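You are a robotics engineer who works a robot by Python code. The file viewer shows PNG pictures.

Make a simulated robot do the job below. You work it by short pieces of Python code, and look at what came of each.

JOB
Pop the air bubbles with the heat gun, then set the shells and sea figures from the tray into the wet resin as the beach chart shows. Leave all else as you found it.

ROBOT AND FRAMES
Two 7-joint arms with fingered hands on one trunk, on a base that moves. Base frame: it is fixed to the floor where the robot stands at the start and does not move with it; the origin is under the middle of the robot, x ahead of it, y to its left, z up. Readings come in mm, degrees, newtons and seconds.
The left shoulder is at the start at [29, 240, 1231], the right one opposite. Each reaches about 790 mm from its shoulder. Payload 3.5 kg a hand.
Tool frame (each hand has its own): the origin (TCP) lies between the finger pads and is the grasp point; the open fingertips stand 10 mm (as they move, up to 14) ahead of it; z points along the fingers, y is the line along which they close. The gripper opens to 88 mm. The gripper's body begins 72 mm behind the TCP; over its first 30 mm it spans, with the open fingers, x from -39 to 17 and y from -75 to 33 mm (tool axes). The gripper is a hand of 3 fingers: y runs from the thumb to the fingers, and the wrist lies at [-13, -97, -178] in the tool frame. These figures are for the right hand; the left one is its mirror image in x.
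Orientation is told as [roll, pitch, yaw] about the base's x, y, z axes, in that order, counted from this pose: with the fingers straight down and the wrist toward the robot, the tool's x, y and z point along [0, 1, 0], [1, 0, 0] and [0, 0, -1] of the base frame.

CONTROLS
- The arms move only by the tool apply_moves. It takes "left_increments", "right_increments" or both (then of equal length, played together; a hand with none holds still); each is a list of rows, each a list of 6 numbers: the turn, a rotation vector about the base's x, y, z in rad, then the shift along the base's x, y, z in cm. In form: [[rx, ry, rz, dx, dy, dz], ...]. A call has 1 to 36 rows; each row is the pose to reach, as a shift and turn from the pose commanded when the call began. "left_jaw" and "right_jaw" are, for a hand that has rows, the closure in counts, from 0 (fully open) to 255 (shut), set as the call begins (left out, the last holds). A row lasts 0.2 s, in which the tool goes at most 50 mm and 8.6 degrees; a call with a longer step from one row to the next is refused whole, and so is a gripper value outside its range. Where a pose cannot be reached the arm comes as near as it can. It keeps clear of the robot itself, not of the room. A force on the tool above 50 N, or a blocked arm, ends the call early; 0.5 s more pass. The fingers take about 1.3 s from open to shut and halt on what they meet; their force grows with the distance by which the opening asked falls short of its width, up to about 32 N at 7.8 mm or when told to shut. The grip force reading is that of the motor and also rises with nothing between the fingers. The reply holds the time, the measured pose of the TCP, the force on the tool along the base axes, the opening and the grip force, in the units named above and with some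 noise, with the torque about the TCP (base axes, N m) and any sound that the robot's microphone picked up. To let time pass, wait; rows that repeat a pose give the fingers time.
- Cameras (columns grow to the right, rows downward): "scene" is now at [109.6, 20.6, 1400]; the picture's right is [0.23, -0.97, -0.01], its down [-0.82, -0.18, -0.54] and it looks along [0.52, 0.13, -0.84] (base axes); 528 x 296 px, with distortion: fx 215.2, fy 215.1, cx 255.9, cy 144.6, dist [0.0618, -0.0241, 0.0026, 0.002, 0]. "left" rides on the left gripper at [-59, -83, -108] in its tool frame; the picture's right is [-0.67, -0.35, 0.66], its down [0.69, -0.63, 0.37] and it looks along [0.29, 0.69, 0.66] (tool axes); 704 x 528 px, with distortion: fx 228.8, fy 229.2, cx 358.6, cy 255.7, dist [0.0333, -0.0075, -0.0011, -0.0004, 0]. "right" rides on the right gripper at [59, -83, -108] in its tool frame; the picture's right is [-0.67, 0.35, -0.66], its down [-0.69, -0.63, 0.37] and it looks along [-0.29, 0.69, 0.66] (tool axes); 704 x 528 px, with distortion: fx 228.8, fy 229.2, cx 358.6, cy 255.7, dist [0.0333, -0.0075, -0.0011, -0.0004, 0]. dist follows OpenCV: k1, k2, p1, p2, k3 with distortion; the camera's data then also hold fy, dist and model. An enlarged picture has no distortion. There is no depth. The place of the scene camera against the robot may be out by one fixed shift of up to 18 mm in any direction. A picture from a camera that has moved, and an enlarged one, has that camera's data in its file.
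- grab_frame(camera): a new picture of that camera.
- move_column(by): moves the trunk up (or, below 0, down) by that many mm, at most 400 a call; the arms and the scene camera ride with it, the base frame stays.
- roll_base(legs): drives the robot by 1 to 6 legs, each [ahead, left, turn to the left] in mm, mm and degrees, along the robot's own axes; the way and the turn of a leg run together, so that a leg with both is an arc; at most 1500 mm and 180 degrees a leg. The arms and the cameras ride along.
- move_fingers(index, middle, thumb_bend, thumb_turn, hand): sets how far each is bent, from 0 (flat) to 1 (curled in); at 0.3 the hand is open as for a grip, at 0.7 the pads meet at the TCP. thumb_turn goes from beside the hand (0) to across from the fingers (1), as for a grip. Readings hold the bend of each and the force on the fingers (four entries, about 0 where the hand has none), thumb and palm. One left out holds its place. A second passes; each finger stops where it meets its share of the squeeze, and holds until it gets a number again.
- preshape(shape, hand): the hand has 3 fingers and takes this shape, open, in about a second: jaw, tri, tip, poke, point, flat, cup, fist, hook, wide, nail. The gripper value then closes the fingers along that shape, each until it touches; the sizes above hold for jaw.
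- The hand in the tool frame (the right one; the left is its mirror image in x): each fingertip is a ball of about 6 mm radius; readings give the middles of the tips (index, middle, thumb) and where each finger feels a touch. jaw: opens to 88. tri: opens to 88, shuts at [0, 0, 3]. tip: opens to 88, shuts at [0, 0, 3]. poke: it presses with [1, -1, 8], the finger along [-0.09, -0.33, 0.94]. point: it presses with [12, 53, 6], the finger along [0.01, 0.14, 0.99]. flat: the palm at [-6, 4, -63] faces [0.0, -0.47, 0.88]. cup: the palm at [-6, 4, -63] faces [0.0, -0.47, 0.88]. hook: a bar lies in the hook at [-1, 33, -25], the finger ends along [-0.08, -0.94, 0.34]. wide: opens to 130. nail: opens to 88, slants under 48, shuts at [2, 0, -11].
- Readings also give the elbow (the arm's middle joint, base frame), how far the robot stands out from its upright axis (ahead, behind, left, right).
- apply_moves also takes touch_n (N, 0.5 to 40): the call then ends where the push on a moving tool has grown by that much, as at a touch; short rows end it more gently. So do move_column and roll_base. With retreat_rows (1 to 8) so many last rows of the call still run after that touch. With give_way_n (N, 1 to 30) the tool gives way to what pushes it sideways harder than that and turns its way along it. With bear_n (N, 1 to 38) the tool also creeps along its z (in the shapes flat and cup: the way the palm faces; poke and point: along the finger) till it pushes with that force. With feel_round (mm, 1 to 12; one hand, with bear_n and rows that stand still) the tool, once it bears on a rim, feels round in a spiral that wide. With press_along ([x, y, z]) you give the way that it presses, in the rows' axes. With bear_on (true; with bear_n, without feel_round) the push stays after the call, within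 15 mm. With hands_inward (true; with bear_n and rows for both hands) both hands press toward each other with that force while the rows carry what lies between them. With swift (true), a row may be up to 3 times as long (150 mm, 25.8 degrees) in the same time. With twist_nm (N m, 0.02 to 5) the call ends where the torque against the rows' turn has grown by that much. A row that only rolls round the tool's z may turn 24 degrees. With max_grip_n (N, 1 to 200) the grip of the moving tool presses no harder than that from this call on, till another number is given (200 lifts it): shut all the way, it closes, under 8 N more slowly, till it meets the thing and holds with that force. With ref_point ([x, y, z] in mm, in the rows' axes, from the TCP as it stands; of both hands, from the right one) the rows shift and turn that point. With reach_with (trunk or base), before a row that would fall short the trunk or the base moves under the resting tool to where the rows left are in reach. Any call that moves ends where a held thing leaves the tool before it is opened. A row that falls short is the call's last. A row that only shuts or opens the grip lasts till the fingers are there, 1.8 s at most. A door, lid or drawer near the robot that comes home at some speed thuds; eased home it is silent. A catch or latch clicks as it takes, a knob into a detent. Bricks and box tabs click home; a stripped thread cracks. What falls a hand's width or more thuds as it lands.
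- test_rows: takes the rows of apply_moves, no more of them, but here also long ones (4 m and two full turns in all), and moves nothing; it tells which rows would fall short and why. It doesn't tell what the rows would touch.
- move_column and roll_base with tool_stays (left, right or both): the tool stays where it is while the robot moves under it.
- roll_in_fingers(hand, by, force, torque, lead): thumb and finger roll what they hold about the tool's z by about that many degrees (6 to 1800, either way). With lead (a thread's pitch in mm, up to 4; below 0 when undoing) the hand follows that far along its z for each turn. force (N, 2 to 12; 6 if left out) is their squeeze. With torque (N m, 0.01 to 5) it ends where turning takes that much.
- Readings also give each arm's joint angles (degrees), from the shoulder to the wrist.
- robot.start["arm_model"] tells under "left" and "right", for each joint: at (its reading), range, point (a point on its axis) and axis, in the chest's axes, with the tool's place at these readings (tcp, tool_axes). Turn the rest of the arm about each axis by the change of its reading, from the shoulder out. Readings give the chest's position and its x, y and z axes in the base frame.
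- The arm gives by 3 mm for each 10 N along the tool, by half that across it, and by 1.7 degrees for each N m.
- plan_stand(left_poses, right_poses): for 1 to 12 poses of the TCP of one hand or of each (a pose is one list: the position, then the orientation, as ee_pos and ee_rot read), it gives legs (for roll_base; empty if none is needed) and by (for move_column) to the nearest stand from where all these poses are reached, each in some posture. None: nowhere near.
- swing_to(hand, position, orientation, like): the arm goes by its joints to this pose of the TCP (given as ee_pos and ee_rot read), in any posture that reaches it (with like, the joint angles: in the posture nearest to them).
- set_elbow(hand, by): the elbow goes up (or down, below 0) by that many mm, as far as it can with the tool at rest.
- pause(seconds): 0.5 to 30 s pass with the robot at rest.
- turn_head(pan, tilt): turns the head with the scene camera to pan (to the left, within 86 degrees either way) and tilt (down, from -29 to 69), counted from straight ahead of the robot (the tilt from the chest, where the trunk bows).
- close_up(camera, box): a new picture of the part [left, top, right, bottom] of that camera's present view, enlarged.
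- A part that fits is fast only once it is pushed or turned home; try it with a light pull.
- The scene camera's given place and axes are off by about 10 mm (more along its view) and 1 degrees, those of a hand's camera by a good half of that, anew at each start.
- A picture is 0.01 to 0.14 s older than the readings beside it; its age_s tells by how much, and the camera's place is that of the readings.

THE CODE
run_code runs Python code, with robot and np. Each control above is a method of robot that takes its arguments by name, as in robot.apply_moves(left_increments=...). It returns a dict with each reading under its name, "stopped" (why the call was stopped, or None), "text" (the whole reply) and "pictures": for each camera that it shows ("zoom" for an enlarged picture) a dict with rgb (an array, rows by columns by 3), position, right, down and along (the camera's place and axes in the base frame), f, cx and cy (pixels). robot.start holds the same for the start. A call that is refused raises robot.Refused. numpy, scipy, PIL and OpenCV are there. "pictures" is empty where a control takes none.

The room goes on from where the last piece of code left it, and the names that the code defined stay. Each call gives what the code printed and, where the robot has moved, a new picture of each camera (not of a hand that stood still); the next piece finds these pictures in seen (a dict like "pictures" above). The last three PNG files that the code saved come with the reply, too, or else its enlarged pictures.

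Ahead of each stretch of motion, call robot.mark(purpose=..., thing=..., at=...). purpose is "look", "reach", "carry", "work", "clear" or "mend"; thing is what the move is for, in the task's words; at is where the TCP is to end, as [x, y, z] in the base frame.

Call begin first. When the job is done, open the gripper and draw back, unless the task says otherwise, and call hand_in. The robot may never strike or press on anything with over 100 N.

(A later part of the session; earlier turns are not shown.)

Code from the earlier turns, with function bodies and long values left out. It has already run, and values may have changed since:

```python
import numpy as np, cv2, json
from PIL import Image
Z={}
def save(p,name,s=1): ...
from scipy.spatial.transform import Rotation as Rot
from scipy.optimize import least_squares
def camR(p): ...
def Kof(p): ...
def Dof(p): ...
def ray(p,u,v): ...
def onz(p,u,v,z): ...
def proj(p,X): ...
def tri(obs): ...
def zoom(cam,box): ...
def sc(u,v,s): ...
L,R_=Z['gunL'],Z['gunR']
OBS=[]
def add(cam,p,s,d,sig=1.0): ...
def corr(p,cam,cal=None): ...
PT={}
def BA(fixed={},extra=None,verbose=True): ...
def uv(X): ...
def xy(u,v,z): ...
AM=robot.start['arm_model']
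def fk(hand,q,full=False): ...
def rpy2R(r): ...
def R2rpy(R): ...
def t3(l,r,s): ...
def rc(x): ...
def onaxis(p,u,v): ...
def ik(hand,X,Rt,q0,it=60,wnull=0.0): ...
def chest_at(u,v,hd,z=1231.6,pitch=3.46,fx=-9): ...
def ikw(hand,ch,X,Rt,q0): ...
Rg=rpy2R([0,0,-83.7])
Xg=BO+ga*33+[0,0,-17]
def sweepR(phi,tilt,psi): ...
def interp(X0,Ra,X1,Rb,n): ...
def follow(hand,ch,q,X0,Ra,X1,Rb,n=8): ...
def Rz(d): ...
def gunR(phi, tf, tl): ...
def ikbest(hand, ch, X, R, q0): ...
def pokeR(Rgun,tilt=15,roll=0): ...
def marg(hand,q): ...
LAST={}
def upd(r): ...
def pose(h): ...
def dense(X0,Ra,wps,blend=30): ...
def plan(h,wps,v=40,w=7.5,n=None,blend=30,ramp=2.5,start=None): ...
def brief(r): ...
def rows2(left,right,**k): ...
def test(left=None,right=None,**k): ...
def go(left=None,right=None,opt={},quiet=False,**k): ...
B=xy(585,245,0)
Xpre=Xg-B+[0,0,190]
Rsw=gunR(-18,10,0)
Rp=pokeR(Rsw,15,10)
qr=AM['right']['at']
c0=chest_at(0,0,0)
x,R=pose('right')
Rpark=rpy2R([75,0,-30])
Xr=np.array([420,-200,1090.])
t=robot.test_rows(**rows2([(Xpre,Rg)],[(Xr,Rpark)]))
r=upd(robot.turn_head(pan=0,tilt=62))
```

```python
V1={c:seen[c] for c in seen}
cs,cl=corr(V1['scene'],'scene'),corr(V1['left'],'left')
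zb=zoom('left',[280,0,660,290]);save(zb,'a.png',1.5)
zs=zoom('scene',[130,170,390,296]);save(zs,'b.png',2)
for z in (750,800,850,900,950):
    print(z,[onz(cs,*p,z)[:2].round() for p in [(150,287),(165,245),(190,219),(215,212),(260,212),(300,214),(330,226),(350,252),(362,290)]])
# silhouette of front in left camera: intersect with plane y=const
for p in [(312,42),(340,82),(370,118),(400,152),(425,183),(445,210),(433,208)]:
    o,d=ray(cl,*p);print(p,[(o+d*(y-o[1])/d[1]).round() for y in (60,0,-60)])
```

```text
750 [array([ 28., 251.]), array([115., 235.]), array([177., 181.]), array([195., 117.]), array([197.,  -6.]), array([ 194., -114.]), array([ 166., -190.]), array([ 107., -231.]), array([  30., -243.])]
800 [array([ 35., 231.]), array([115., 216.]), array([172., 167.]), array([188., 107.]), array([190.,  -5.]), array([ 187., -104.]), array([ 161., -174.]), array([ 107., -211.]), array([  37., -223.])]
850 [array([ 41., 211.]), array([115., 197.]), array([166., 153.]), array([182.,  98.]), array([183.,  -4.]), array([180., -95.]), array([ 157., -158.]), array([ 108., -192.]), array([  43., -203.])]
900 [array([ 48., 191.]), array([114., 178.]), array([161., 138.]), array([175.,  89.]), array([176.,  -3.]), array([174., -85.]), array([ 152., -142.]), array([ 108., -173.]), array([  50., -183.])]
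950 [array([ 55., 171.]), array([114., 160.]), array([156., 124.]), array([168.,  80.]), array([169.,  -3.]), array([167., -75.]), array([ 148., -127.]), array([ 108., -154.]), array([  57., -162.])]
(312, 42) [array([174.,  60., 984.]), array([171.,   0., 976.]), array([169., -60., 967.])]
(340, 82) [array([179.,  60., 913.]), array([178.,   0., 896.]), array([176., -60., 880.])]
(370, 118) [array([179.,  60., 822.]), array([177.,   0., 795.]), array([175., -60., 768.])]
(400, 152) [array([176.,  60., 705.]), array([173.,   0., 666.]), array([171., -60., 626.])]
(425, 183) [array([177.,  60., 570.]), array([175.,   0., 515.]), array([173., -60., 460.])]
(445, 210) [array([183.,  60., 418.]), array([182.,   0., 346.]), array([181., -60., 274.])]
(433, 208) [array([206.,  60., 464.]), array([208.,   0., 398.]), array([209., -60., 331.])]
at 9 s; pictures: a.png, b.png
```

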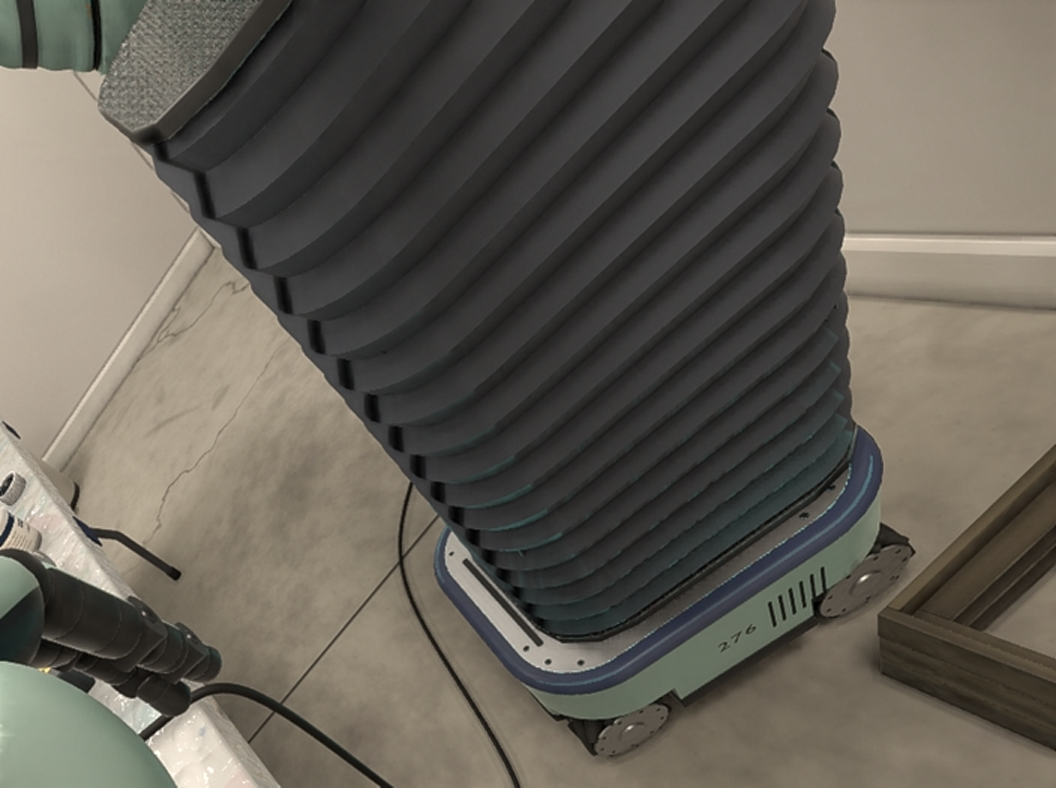

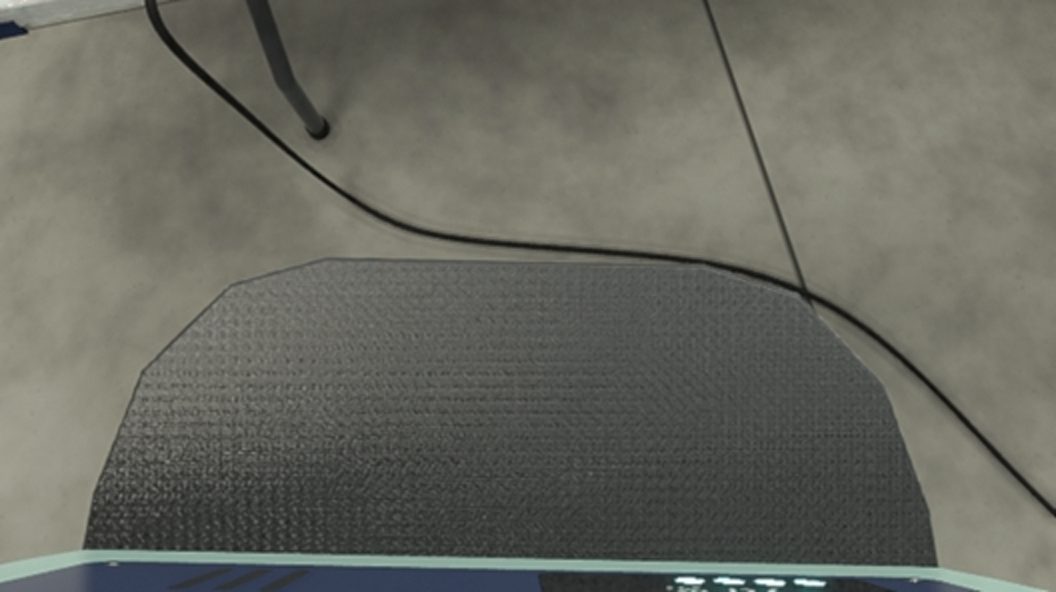

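```python
ze=zoom('scene',[170,0,430,146]);save(ze,'a.png',2.5)
zr=zoom('right',[220,300,520,525]);save(zr,'b.png',1.5)
Z['e1']=ze;Z['e2']=zr
Z['chartR']=zoom('right',[275,112,415,250]);save(Z['chartR'],'c.png',1.5)
```

```text
at 9 s; pictures: a.png, b.png, c.png
```

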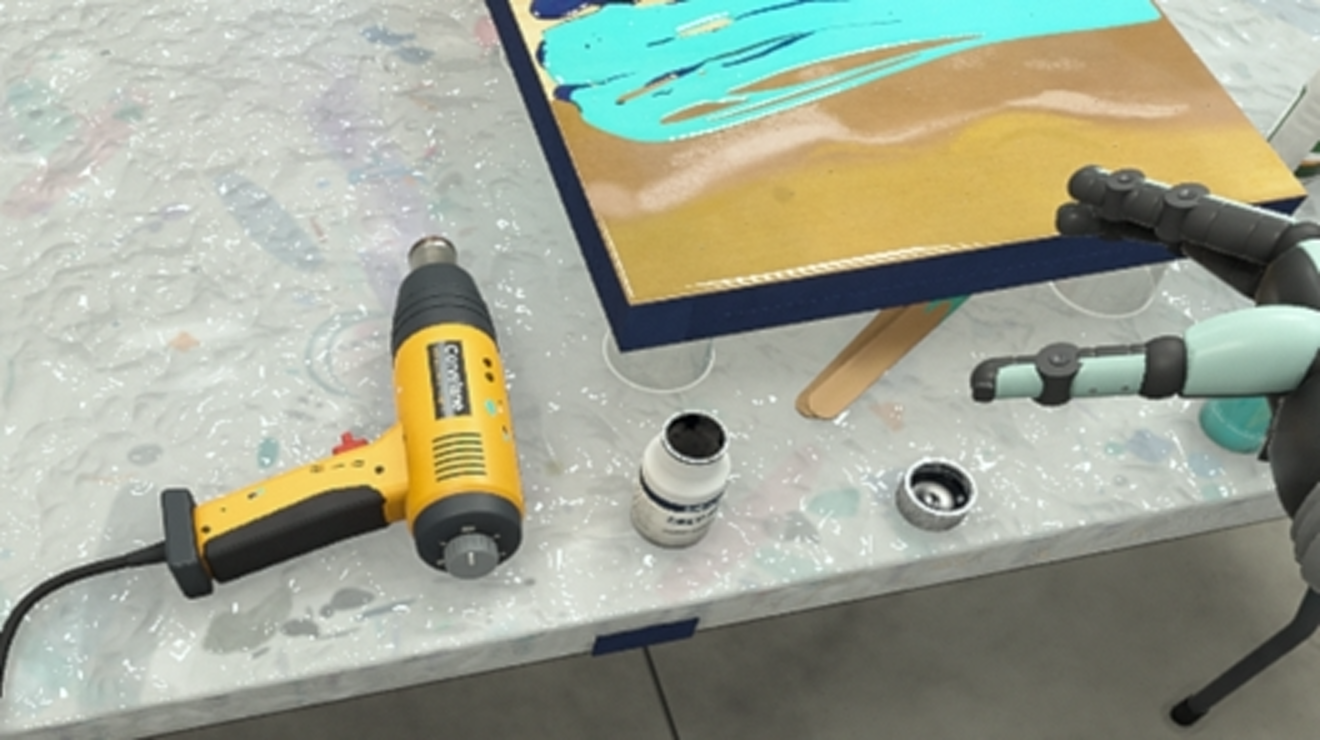

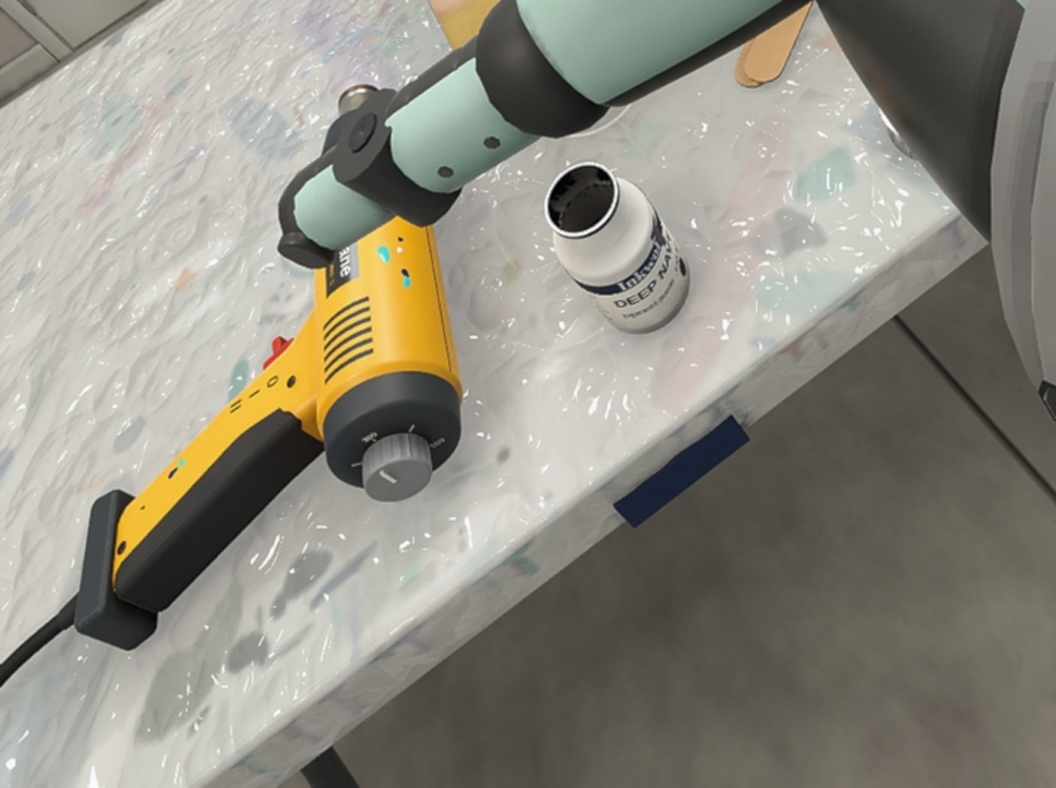

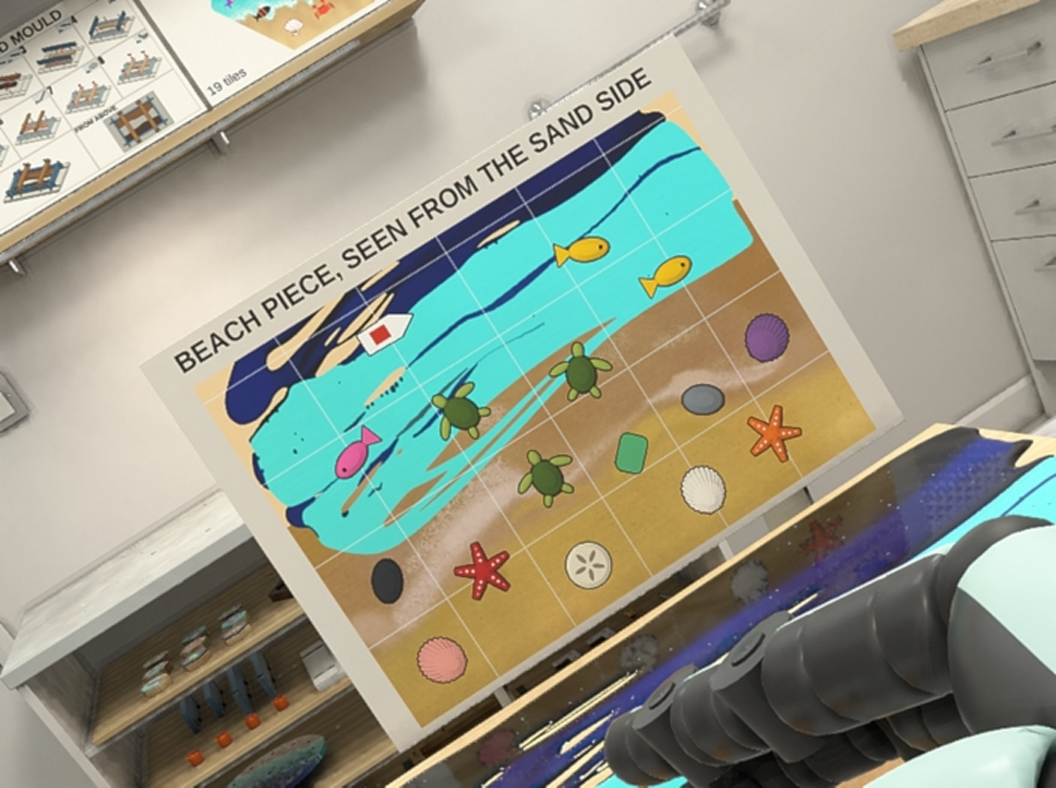

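```python
add('scene',Z['e1'],2.5,dict(screw0=(379,469),screwbase=(206,529),ledred=(488,362),led2=(489,377),dial=(471,559),cyan=(262,490),dot=(223,508),FL=(629,305),FLb=(620,352),orange=(183,341),tTL=(595,637),tTR=(698,618),tBL=(592,655),tBR=(695,637)))
add('right',Z['e2'],1.5,dict(screw0=(290,381),screwbase=(121,548),dial=(389,477),cyan=(180,465),dot=(143,508),O=(272,381),I=(254,393),II=(235,406),orange=(181,278),tTL=(614,503),tTR=(733,415),tBL=(635,527),tBR=(749,439)))
add('right',Z['chartR'],1.5,dict(cpink=(441,660),cstar=(482,571),cdollar=(588,565),cwhite=(703,490),BR=(938,423)))
add('left',L,1.5,dict(orange=(182,505)),2);add('right',R_,1.5,dict(orange=(603,160)),2);add('scene',Z['sw_S'],2,dict(orange=(215,254),tTL=(844,421),tTR=(955,342),tBL=(849,444),tBR=(958,365)),1.5)
OBS[:]=[o for o in OBS if not(o[4]=='ddot')]
EX=lambda P,c:[(P['FL'][2]-P['BL'][2])/1.5,(P['FL'][2]-P['BR'][2])/1.5,(P['FL'][0]-P['FLb'][0])/1,(P['FL'][1]-P['FLb'][1])/1]
BA(extra=EX)
for k in ['FL','BL','BR','FLb','tTL','tTR','tBL','orange','screw0','screwbase','dial','ledred']: print(k,PT[k],uv(PT[k]))
print('FR',uv(onz(corr(Z['cvS'],'scene'),*sc(1182,308,2.5),PT['FL'][2])))
print([uv(onz(corr(Z['e1'],'scene'),*sc(a,b,2.5),PT['tBL'][2]-2)) for a,b in[(200,735),(500,675),(900,595),(1280,517)]])
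```

```text
rms 0.5941333700314052 [('scene', 'labelTR', np.float64(2.6)), ('right', 'orange', np.float64(1.5)), ('right', 'labelTR', np.float64(1.1)), ('right', 'cstar', np.float64(1.1)), ('right', 'cstar', np.float64(1.1))]
scene [0.58, -0.06, -1.07] [-5.3 -7.8 20.8]
left [0.13, 0.04, 0.35] [-4.8  5.3 -1.1]
right [0.09, 0.27, -0.2] [ 5.9  2.1 -9.6]
FL [ 652.8 -102.2  861.7] [247.5 612.7 861.7]
BL [1106.2    7.4  862. ] [ 243.5 1079.1  862. ]
BR [1214.5 -446.7  862.3] [ 710.4 1081.7  862.3]
FLb [ 652.8 -102.2  820.7] [247.5 612.6 820.7]
tTL [493.1 -91.8 726.1] [201.2 459.5 726.1]
tTR [ 508.1 -161.7  728. ] [272.7 458.3 728. ]
tBL [490.7 -92.4 703.5] [201.2 456.9 703.5]
orange [725.6 207.6 750. ] [-37.8 753.8 750. ]
screw0 [569.8  53.7 800.7] [ 76.8 567.1 800.7]
screwbase [527.9 162.  790.9] [-38.1 550.9 790.9]
dial [505.9  -6.1 795.7] [120.7 491.4 795.7]
ledred [645.1 -15.1 817.7] [160.9 624.9 817.7]
FR [716.2 615.6 861.7]
[array([-70.5, 453. , 701.5]), array([135.8, 456.3, 701.5]), array([429.9, 461. , 701.5]), array([732.4, 467.4, 701.5])]
at 9 s; pictures: none, as the robot has not moved
```

```python
B=xy(585,235,0);print(B)
robot.mark(purpose='reach',thing='heat gun',at=[float(x) for x in Xg])
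r=upd(robot.roll_base(legs=[[float(B[0]+1.5),float(B[1]+1.9),0]]));brief(r);print(r['robot x, y, heading'],r['chest position'],r['stands out'])
```

```text
[ 361.5 -516.5    0. ]
t 12.9 stopped=None
 l [627.5, 7.0, 956.7] [0.0, 0.0, -83.6] F[0.2, 0.3, -0.1] T[-0.01, -0.01, 0.0] w87.6 g0.0 q[-10, 59, 30, 89, 149, -137, -40]
 r [782.7, -715.4, 1091.1] [74.7, -0.1, -30.4] F[1.0, -0.1, 0.2] T[-0.02, -0.02, 0.02] w87.6 g0.0 q[-1, 12, 10, 141, 58, -71, 86]
[361.5, -518.6, -0.4] [351.7, -515.0, 1233.3] [474.0, 263.0, 679.0, 367.0]
at 13 s; pictures: scene, right, left
```

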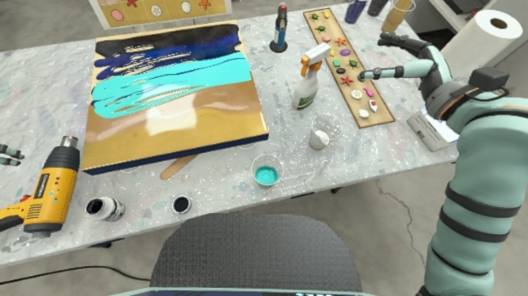

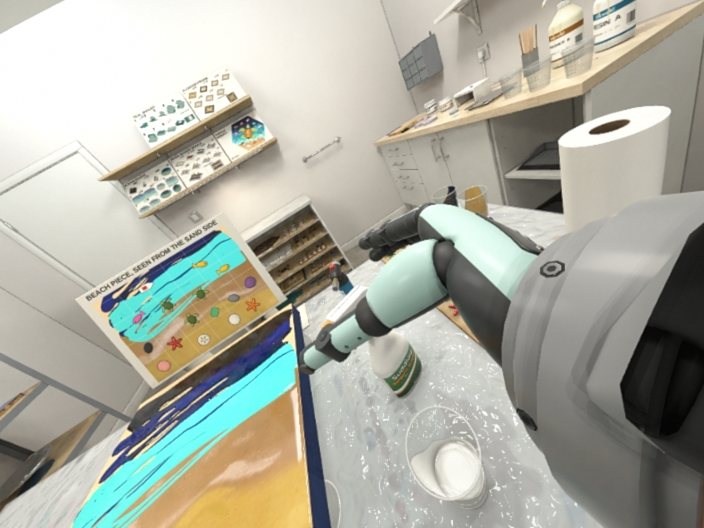

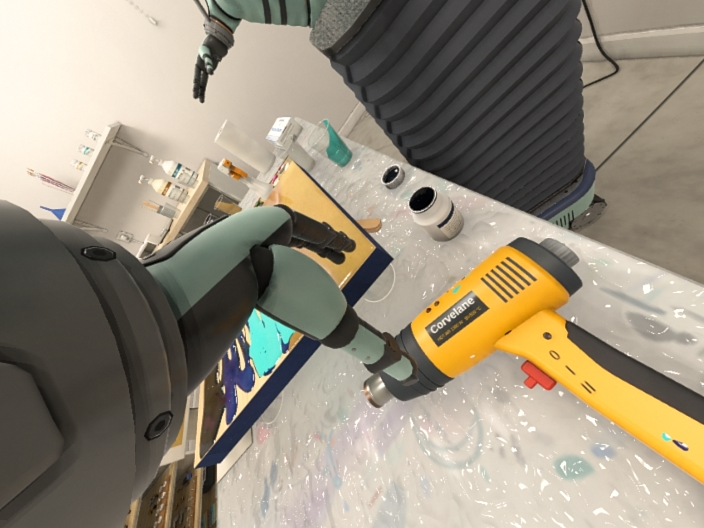

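```python
V2={c:seen[c] for c in seen}
Z['s2']=zoom('scene',[0,0,290,240]);save(Z['s2'],'a.png',2.5)
Z['l2']=zoom('left',[350,220,704,490]);save(Z['l2'],'b.png',1.5)
Z['r2']=zoom('right',[60,200,340,420]);save(Z['r2'],'c.png',1.5)
Z['l2b']=zoom('left',[170,130,420,490]);Z['s2b']=zoom('scene',[70,10,280,180]);Z['s2g']=zoom('scene',[0,125,110,245]);Z['tray2']=zoom('scene',[265,0,430,140])
```

```text
at 13 s; pictures: a.png, b.png, c.png
```

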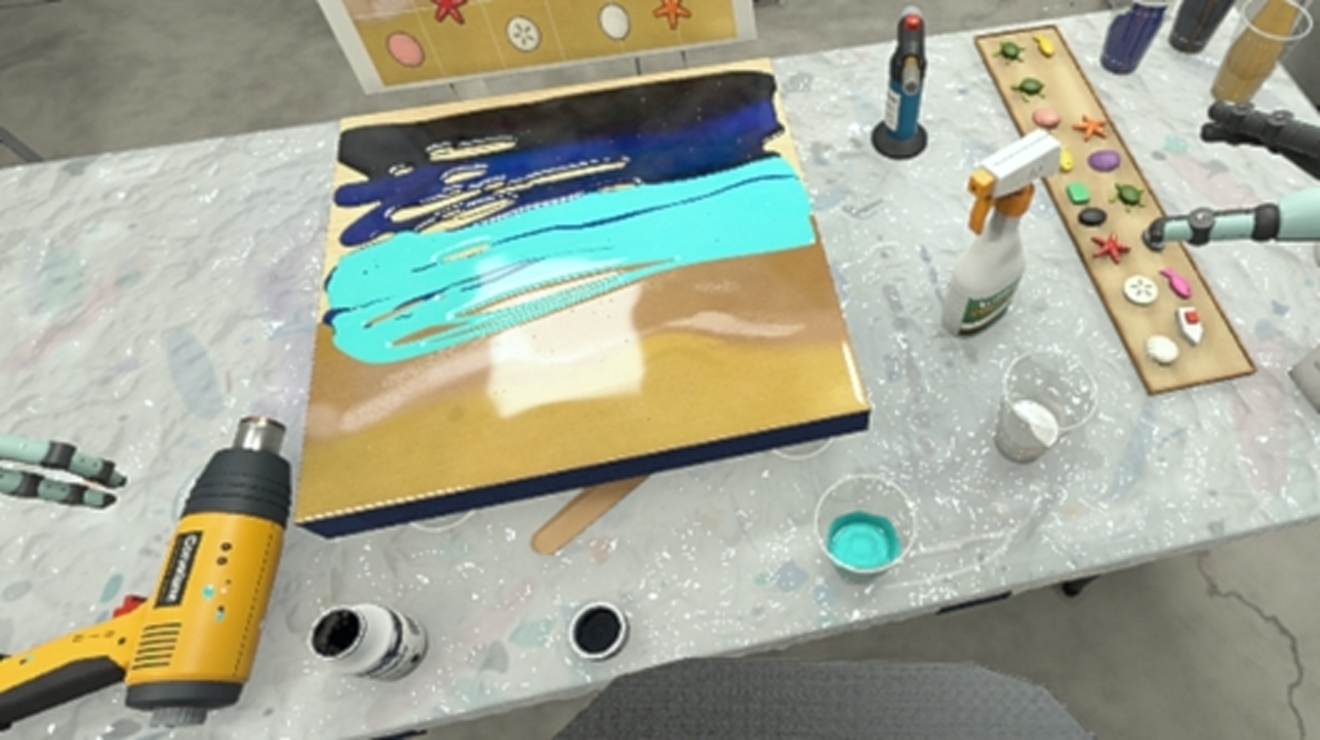

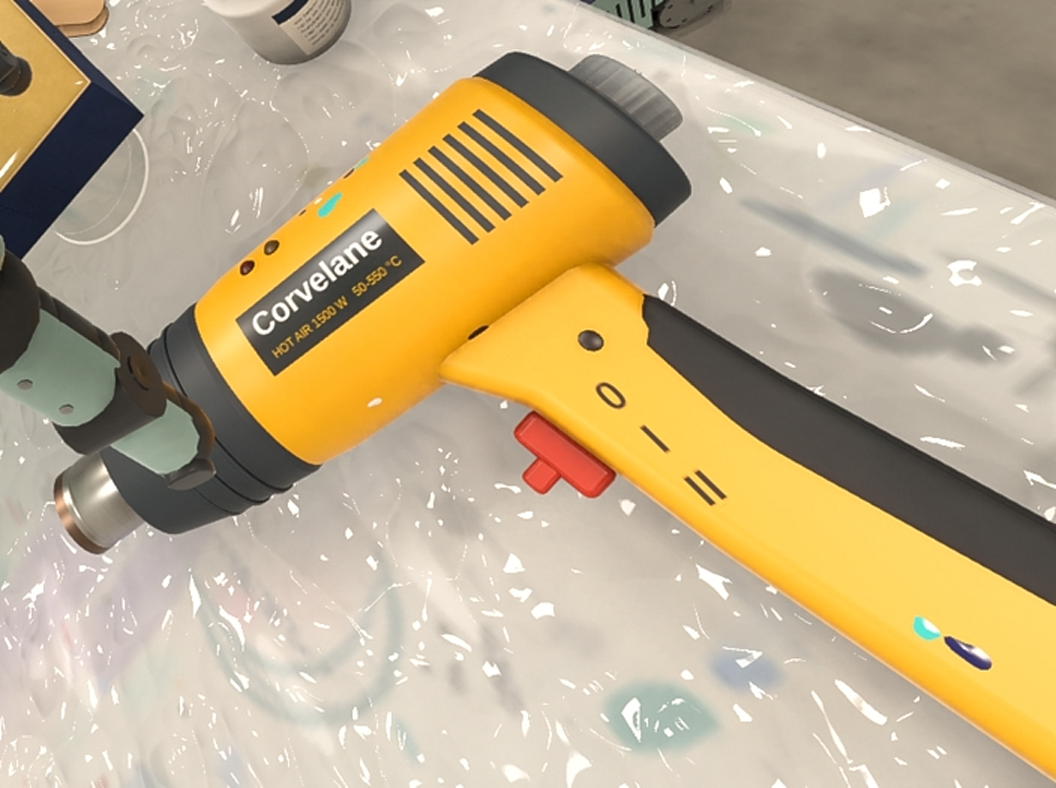

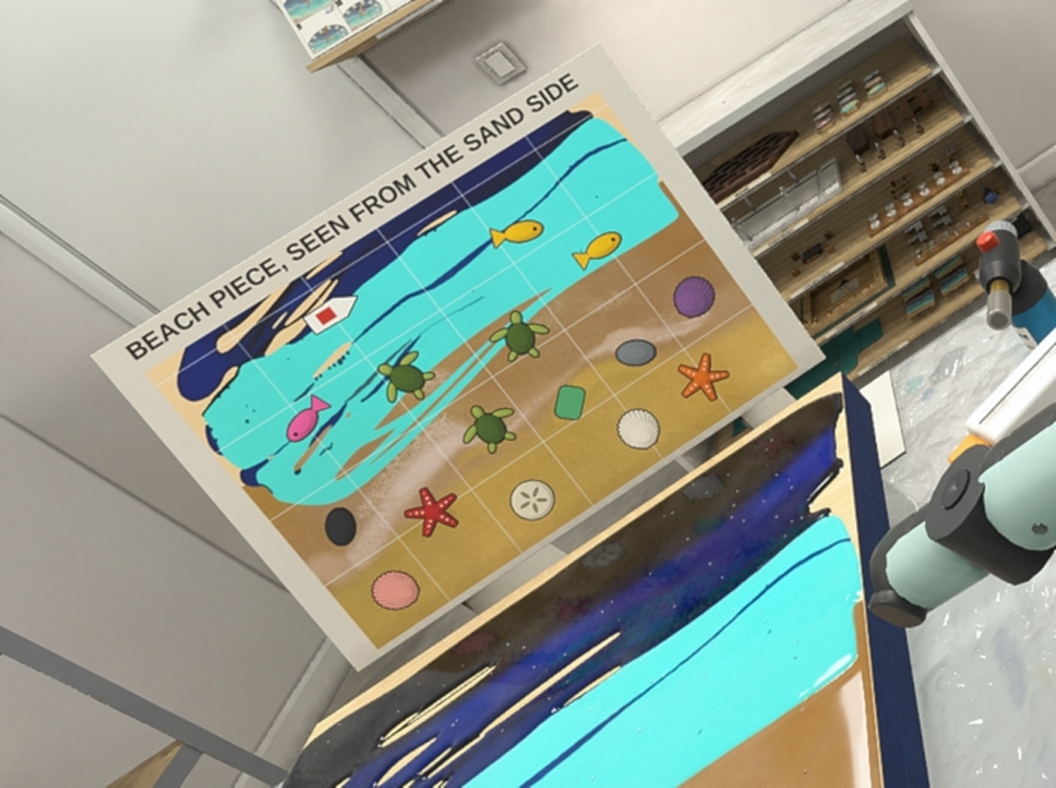

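```python
save(Z['s2b'],'a.png',2.5);save(Z['l2b'],'b.png',1.5);save(Z['tray2'],'c.png',2.5)
```

```text
at 13 s; pictures: a.png, b.png, c.png
```

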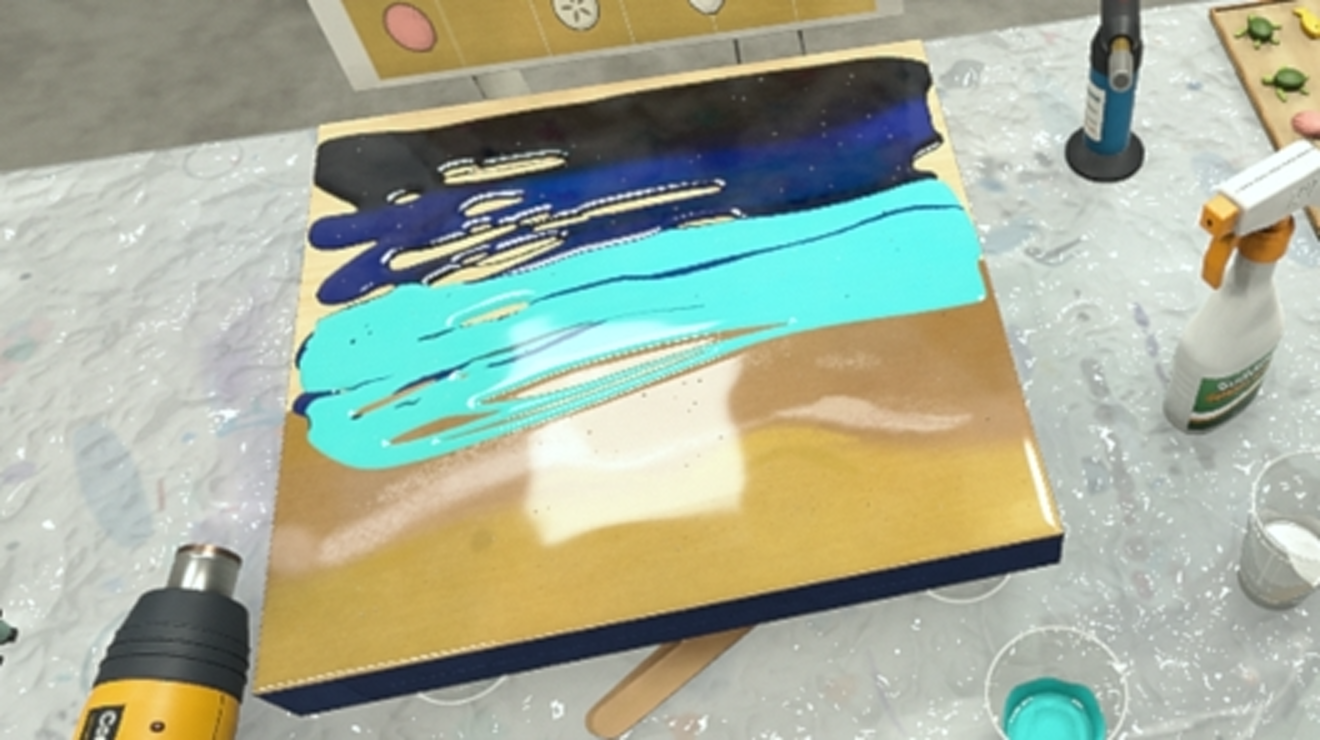

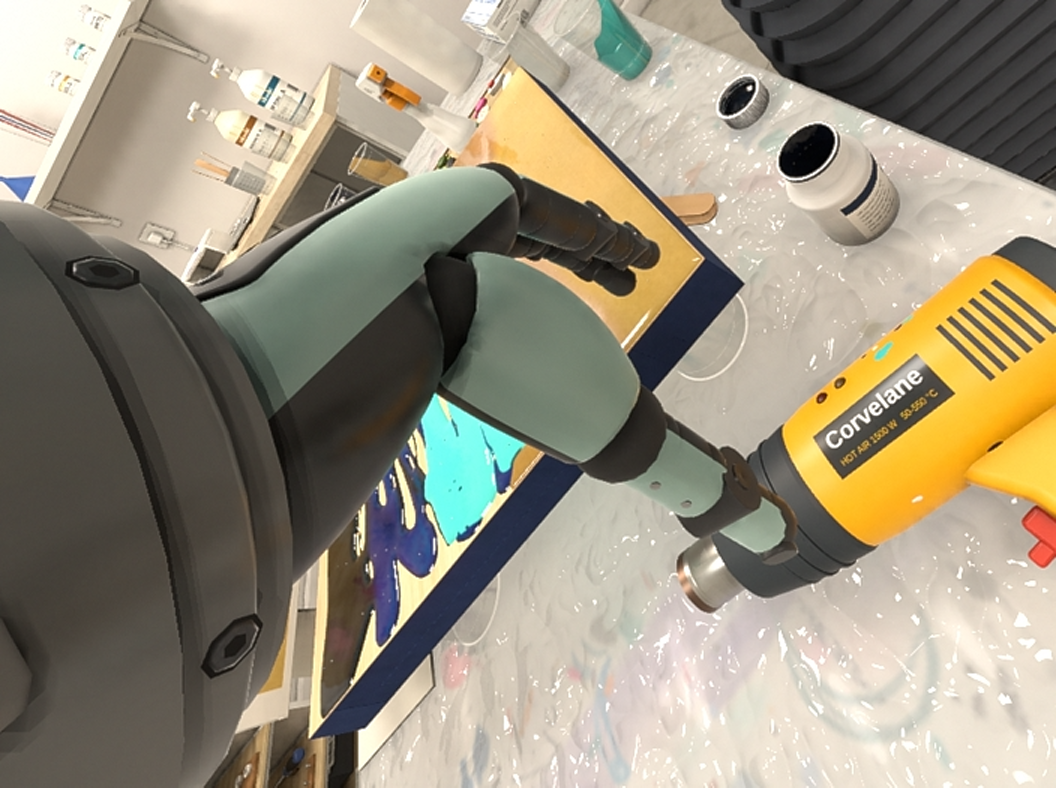

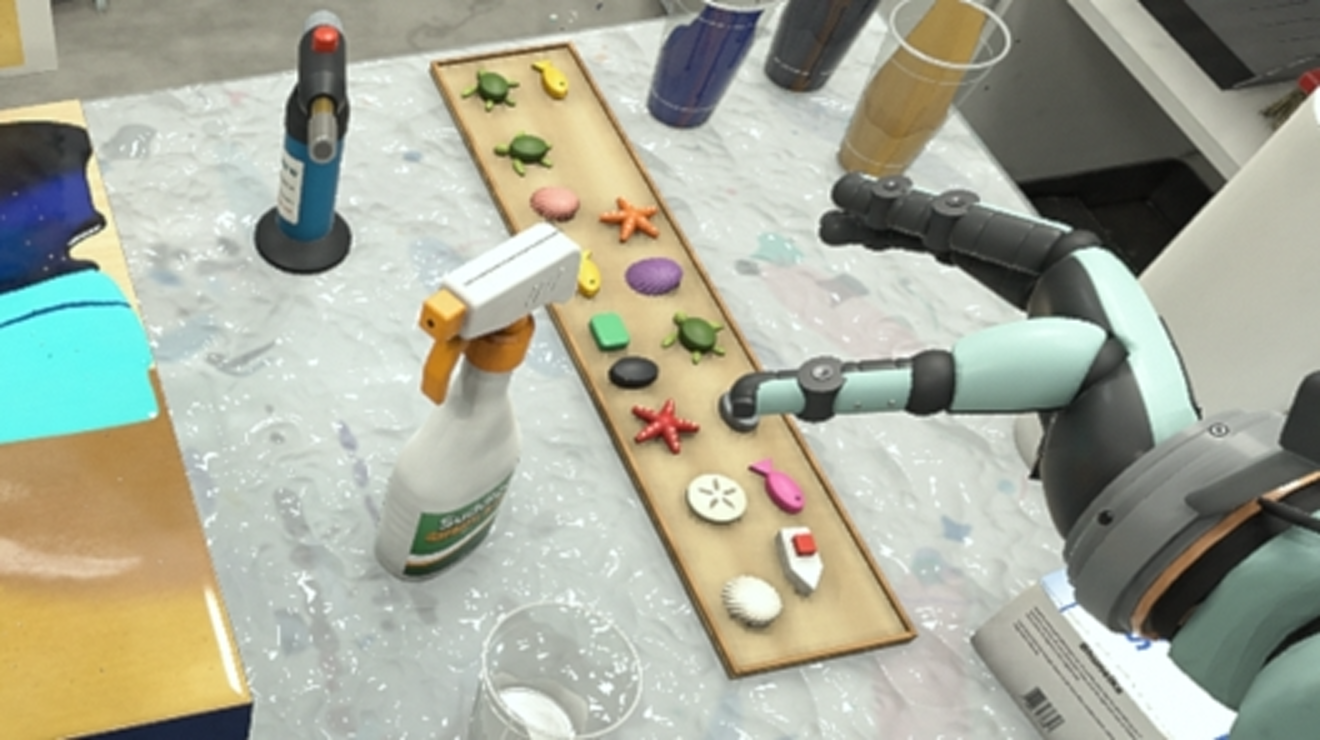

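```python
add('scene',Z['s2b'],2.5,dict(FL=(253,694),FLb=(300,715),FR=(1064,533),FRb=(1060,563),BL=(319,125),BR=(921,41),cpink=(410,27),led=(0,0)))
OBS[:]=[o for o in OBS if o[4]!='led']
add('scene',Z['s2'],2.5,dict(ledred=(226,547),led2=(223,561),screw0=(109,637),cstar=(449,7),cdollar=(524,33),cwhite=(614,21),cyan=(27,660)),1)
add('left',Z['l2'],1.5,dict(screw0=(590,340),O=(611,396),I=(654,438),II=(705,488),cyan=(927,628),ledred=(246,267),led2=(271,247),labelTL=(235,321),labelTR=(373,208),labelBR=(425,259),FL=(89,81),FLb=(143,115)),1.3)
add('left',Z['l2b'],1.5,dict(FL=(705,258),FLb=(744,284),FR=(519,65),BL=(309,739)),1.3)
add('right',Z['r2'],1.5,dict(cpink=(395,590),cstar=(432,512),cdollar=(532,500),cwhite=(638,429),BR=(841,373),BL=(317,725)))
add('scene',Z['cvS'],2.5,dict(FR=(1182,308),FRb=(1175,357)))
add('scene',Z['tray2'],2.5,dict(trFL=(731,678),trFR=(916,635),trBL=(430,62),trBR=(572,43),sdollar=(716,497),rstar=(665,426)))
add('scene',Z['tray0'],2,dict(trFL=(668,412),trFR=(756,364),trBR=(277,123),sdollar=(579,326),rstar=(512,298)))
add('scene',Z['trayB'],2,dict(trFL=(533,235),trFR=(579,148),sdollar=(379,197),rstar=(287,206)))
OBS[:]=[o for o in OBS if not(o[4]=='labelTR' and o[0]=='scene')]
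EX=lambda P,c:[(P['FL'][2]-P[k][2])/1 for k in('BL','BR','FR')]+[(P['FL'][0]-P['FLb'][0])/1,(P['FL'][1]-P['FLb'][1])/1]
BA(extra=EX)
for k in ['FL','FR','BL','BR','FLb','tTL','orange','screw0','screwbase','dial','ledred','trFL','trFR','trBR','sdollar','rstar']: print(k,PT[k],uv(PT[k]))
cL,cR,cS,l2=corr(L,'left'),corr(R_,'right'),corr(Z['sw_S'],'scene'),corr(Z['l2'],'left')
sil=[(cL,1.5,[(470,114),(600,140),(690,160),(400,289),(430,304),(585,381),(605,389)]),(cR,1.5,[(800,386),(760,405),(620,469),(800,632),(850,596),(920,543)]),(cS,2,[(508,205),(522,250),(555,375),(650,160),(680,240),(705,300)]),(l2,1.5,[(250,248),(350,169),(440,97),(360,437),(420,391),(630,256)])]
rays=[ray(p,*sc(u,v,s)) for p,s,l in sil for u,v in l]
s=least_squares(rc,[0,790,0.1,0,33]);print(s.x.round(3).tolist(),s.fun)
BO=np.array([600,s.x[0],s.x[1]]);BA_=np.array([1,s.x[2],s.x[3]]);BA_/=np.linalg.norm(BA_);BRAD=s.x[4]
print('nozzle',onaxis(cS,*sc(531,42,2)),onaxis(l2,*sc(76,513,1.5)))
ga=BA_.copy();gh=np.cross([0,0,1.],ga)+np.array([0,0,-0.085]);gh-=ga*(gh@ga);gh/=np.linalg.norm(gh);gs=np.cross(ga,gh);GR=np.c_[ga,gh,gs]
sL,sR=corr(Z['sw_L'],'left'),corr(Z['sw_R'],'right')
kn=tri([(sL,*sc(302,308,1.5)),(sR,*sc(580,300,1.5)),(l2,*sc(545,473,1.5))]);print(kn)
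GP={k:GR.T@(PT[k]-BO) for k in ['screw0','screwbase','O','I','II','cyan','dot','ledred','led2','dial','labelTL','labelTR','labelBR']};GP['knob']=GR.T@(kn[0]-BO)
for k,v in GP.items():print(k,v)
def ons(p,u,v,s):
    o,d=ray(p,u,v);t=(s-(o-BO)@gs)/(d@gs);return GR.T@(o+d*t-BO)
for k,(a,b,s_) in dict(fillet=(445,368,17),fillet2=(520,396,17),front=(700,522,17),front2=(1000,730,17),plateA=(528,411,7),plateB=(616,478,7),knobA=(537,459,6),knobA2=(526,474,6),knobB=(559,475,6),knobB2=(546,489,6)).items():print(k,ons(l2,*sc(a,b,1.5),s_))
```

```text
rms 1.0608676624536353 [('scene', 'screw0', np.float64(6.8)), ('scene', 'cyan', np.float64(3.9)), ('scene', 'FLb', np.float64(2.7)), ('scene', 'trFL', np.float64(2.3)), ('scene', 'FL', np.float64(2.0))]
scene [0.4, -0.11, -1.05] [ 0.1 -6.3 22.9]
left [0.22, 0.07, 0.28] [-0.4  1.7 -6.3]
right [0.09, 0.28, -0.1] [  5.1   4.9 -14.8]
FL [ 637.6 -103.2  870.4] [245.1 597.6 870.4]
FR [ 744.7 -549.4  870.8] [703.9 600.8 870.8]
BL [1081.     3.   870.5] [ 242.1 1053.6  870.5]
BR [1186.5 -440.8  869.9] [ 698.2 1055.7  869.9]
FLb [ 637.4 -103.2  831. ] [245.  597.5 831. ]
tTL [481.7 -94.3 739.2] [201.  447.8 739.2]
orange [708.5 197.3 762.2] [-31.6 734.8 762.2]
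screw0 [556.8  47.7 811.9] [ 79.7 553.2 811.9]
screwbase [516.  152.2 802.7] [-31.3 537.  802.7]
dial [495.1 -10.2 806.8] [122.1 479.9 806.8]
ledred [630.4 -18.8 827.9] [161.2 609.7 827.9]
trFL [ 821.9 -842.5  767.6] [1006.8  609.5  767.6]
trFR [ 855.6 -964.9  763.3] [1133.7  614.6  763.3]
trBR [1421.3 -825.1  761.1] [1125.8 1197.3  761.1]
sdollar [ 951.  -855.   772.5] [1048.3  732.5  772.5]
rstar [1012.1 -832.5  770. ] [1040.3  797.1  770. ]
[0.683, 799.3, 0.108, 0.014, 36.422] [-1.4 -0.5 -0.5 -0.1 -0.1  0.  -0.5  0.9  0.6  0.5 -1.1 -0.3  0.2  0.3
 -0.4  0.1  1.4  1.1  2.1  0.2 -0.5 -0.9 -0.  -1.3  0.4]
nozzle (np.float64(158.47411753987137), np.float64(1.3712329572440318)) (np.float64(159.39938466356685), np.float64(1.8650192645698858))
(array([590.7,  70.3, 800.6]), [0.2, 0.6, 0.5])
screw0 [-37.7  50.1  17.4]
screwbase [-67.2 158.7  17.9]
O [-30.6  63.1  17.1]
I [-30.7  75.5  17.1]
II [-31.   88.4  17.3]
cyan [-42.8 124.3  17.3]
dot [-53.5 148.2  17.3]
ledred [ 28.5 -25.   26.1]
led2 [ 16.8 -24.9  26.3]
dial [-105.4   -0.2    9. ]
labelTL [ 43. -10.  33.]
labelTR [-19.7 -10.2  35.5]
labelBR [-20.1  11.7  35.1]
knob [-1.8 69.8  7.3]
fillet [-1.2 36.  17. ]
fillet2 [-12.4  52.3  17. ]
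front [-24.1  93.5  17. ]
front2 [-37.7 140.4  17. ]
plateA [-10.5  55.8   7. ]
plateB [-15.9  78.9   7. ]
knobA [-2.9 66.5  6. ]
knobA2 [ 2.4 68.1  6. ]
knobB [-4.7 72.2  6. ]
knobB2 [ 0.8 73.4  6. ]
at 13 s; pictures: none, as the robot has not moved
```

```python
ZT=762.;ZC=870.5
Rg=np.c_[ga,-gh,-gs];print(R2rpy(Rg))
Rg=rpy2R([0,0,np.degrees(np.arctan2(ga[1],ga[0]))-90]);Xg=BO+ga*15;Xg[2]=781;print(Xg,R2rpy(Rg))
robot.mark(purpose='reach',thing='heat gun',at=[float(x) for x in Xg])
r=upd(robot.preshape(shape='wide',hand='left'))
r=go(left=[(Xg+[0,0,72],Rg)],opt=dict(left_jaw=45),v=30)
print(r['left_fingertips'])
```

```text
[  0.8  -4.9 -83.9]
[614.9   2.3 781. ] [  0.    0.  -83.8]
t 15.4 stopped=None
 l [613.6, 1.9, 854.4] [0.1, -0.1, -83.6] F[-0.4, 0.8, 0.4] T[0.0, 0.02, 0.01] w106.5 g0.0 q[-7, 44, 30, 82, 132, -138, -52]
 r [781.0, -715.8, 1090.8] [74.7, -0.1, -30.4] F[0.0, -0.2, -0.3] T[-0.02, 0.0, 0.03] w87.6 g0.0 q[-1, 12, 10, 141, 58, -71, 86]
 left joints allow a turn about the tool's z of: [160.0, -160.0]
[[-4.4, 58.4, -3.0], [9.2, 59.5, -1.9], [-0.5, -59.9, -4.7]]
at 15 s; pictures: scene, left
```

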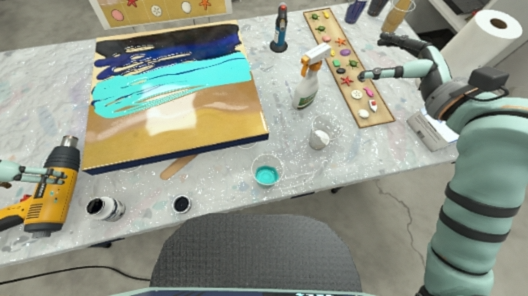

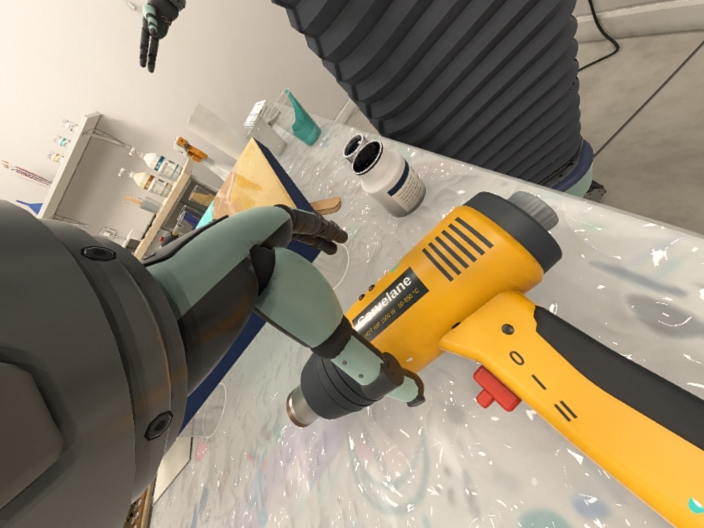

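```python
def overlay(p,cam,pts,name,s=1.5,box=None):
    im=cv2.resize(p['rgb'],None,fx=s,fy=s,interpolation=cv2.INTER_CUBIC).copy();q=corr(p,cam)
    for X in pts:
        u,v=proj(q,X)[0];cv2.circle(im,(int(round((u+.5)*s-.5)),int(round((v+.5)*s-.5))),3,(255,0,255),-1)
    Image.fromarray(im).save(name)
def tips(h):
    X,R=pose(h);return [X+R@np.array(t) for t in LAST[h+'_fingertips']]
Z['l3']=zoom('left',[280,190,620,445])
overlay(Z['l3'],'left',[PT[k] for k in('screw0','O','I','II','labelTR','labelBR')]+tips('left')+[kn[0]],'a.png')
Z['s3']=zoom('scene',[0,130,110,240]);overlay(Z['s3'],'scene',[PT[k] for k in('screw0','ledred','led2','cyan')]+tips('left'),'b.png',2.5)
```

```text
at 15 s; pictures: a.png, b.png
```

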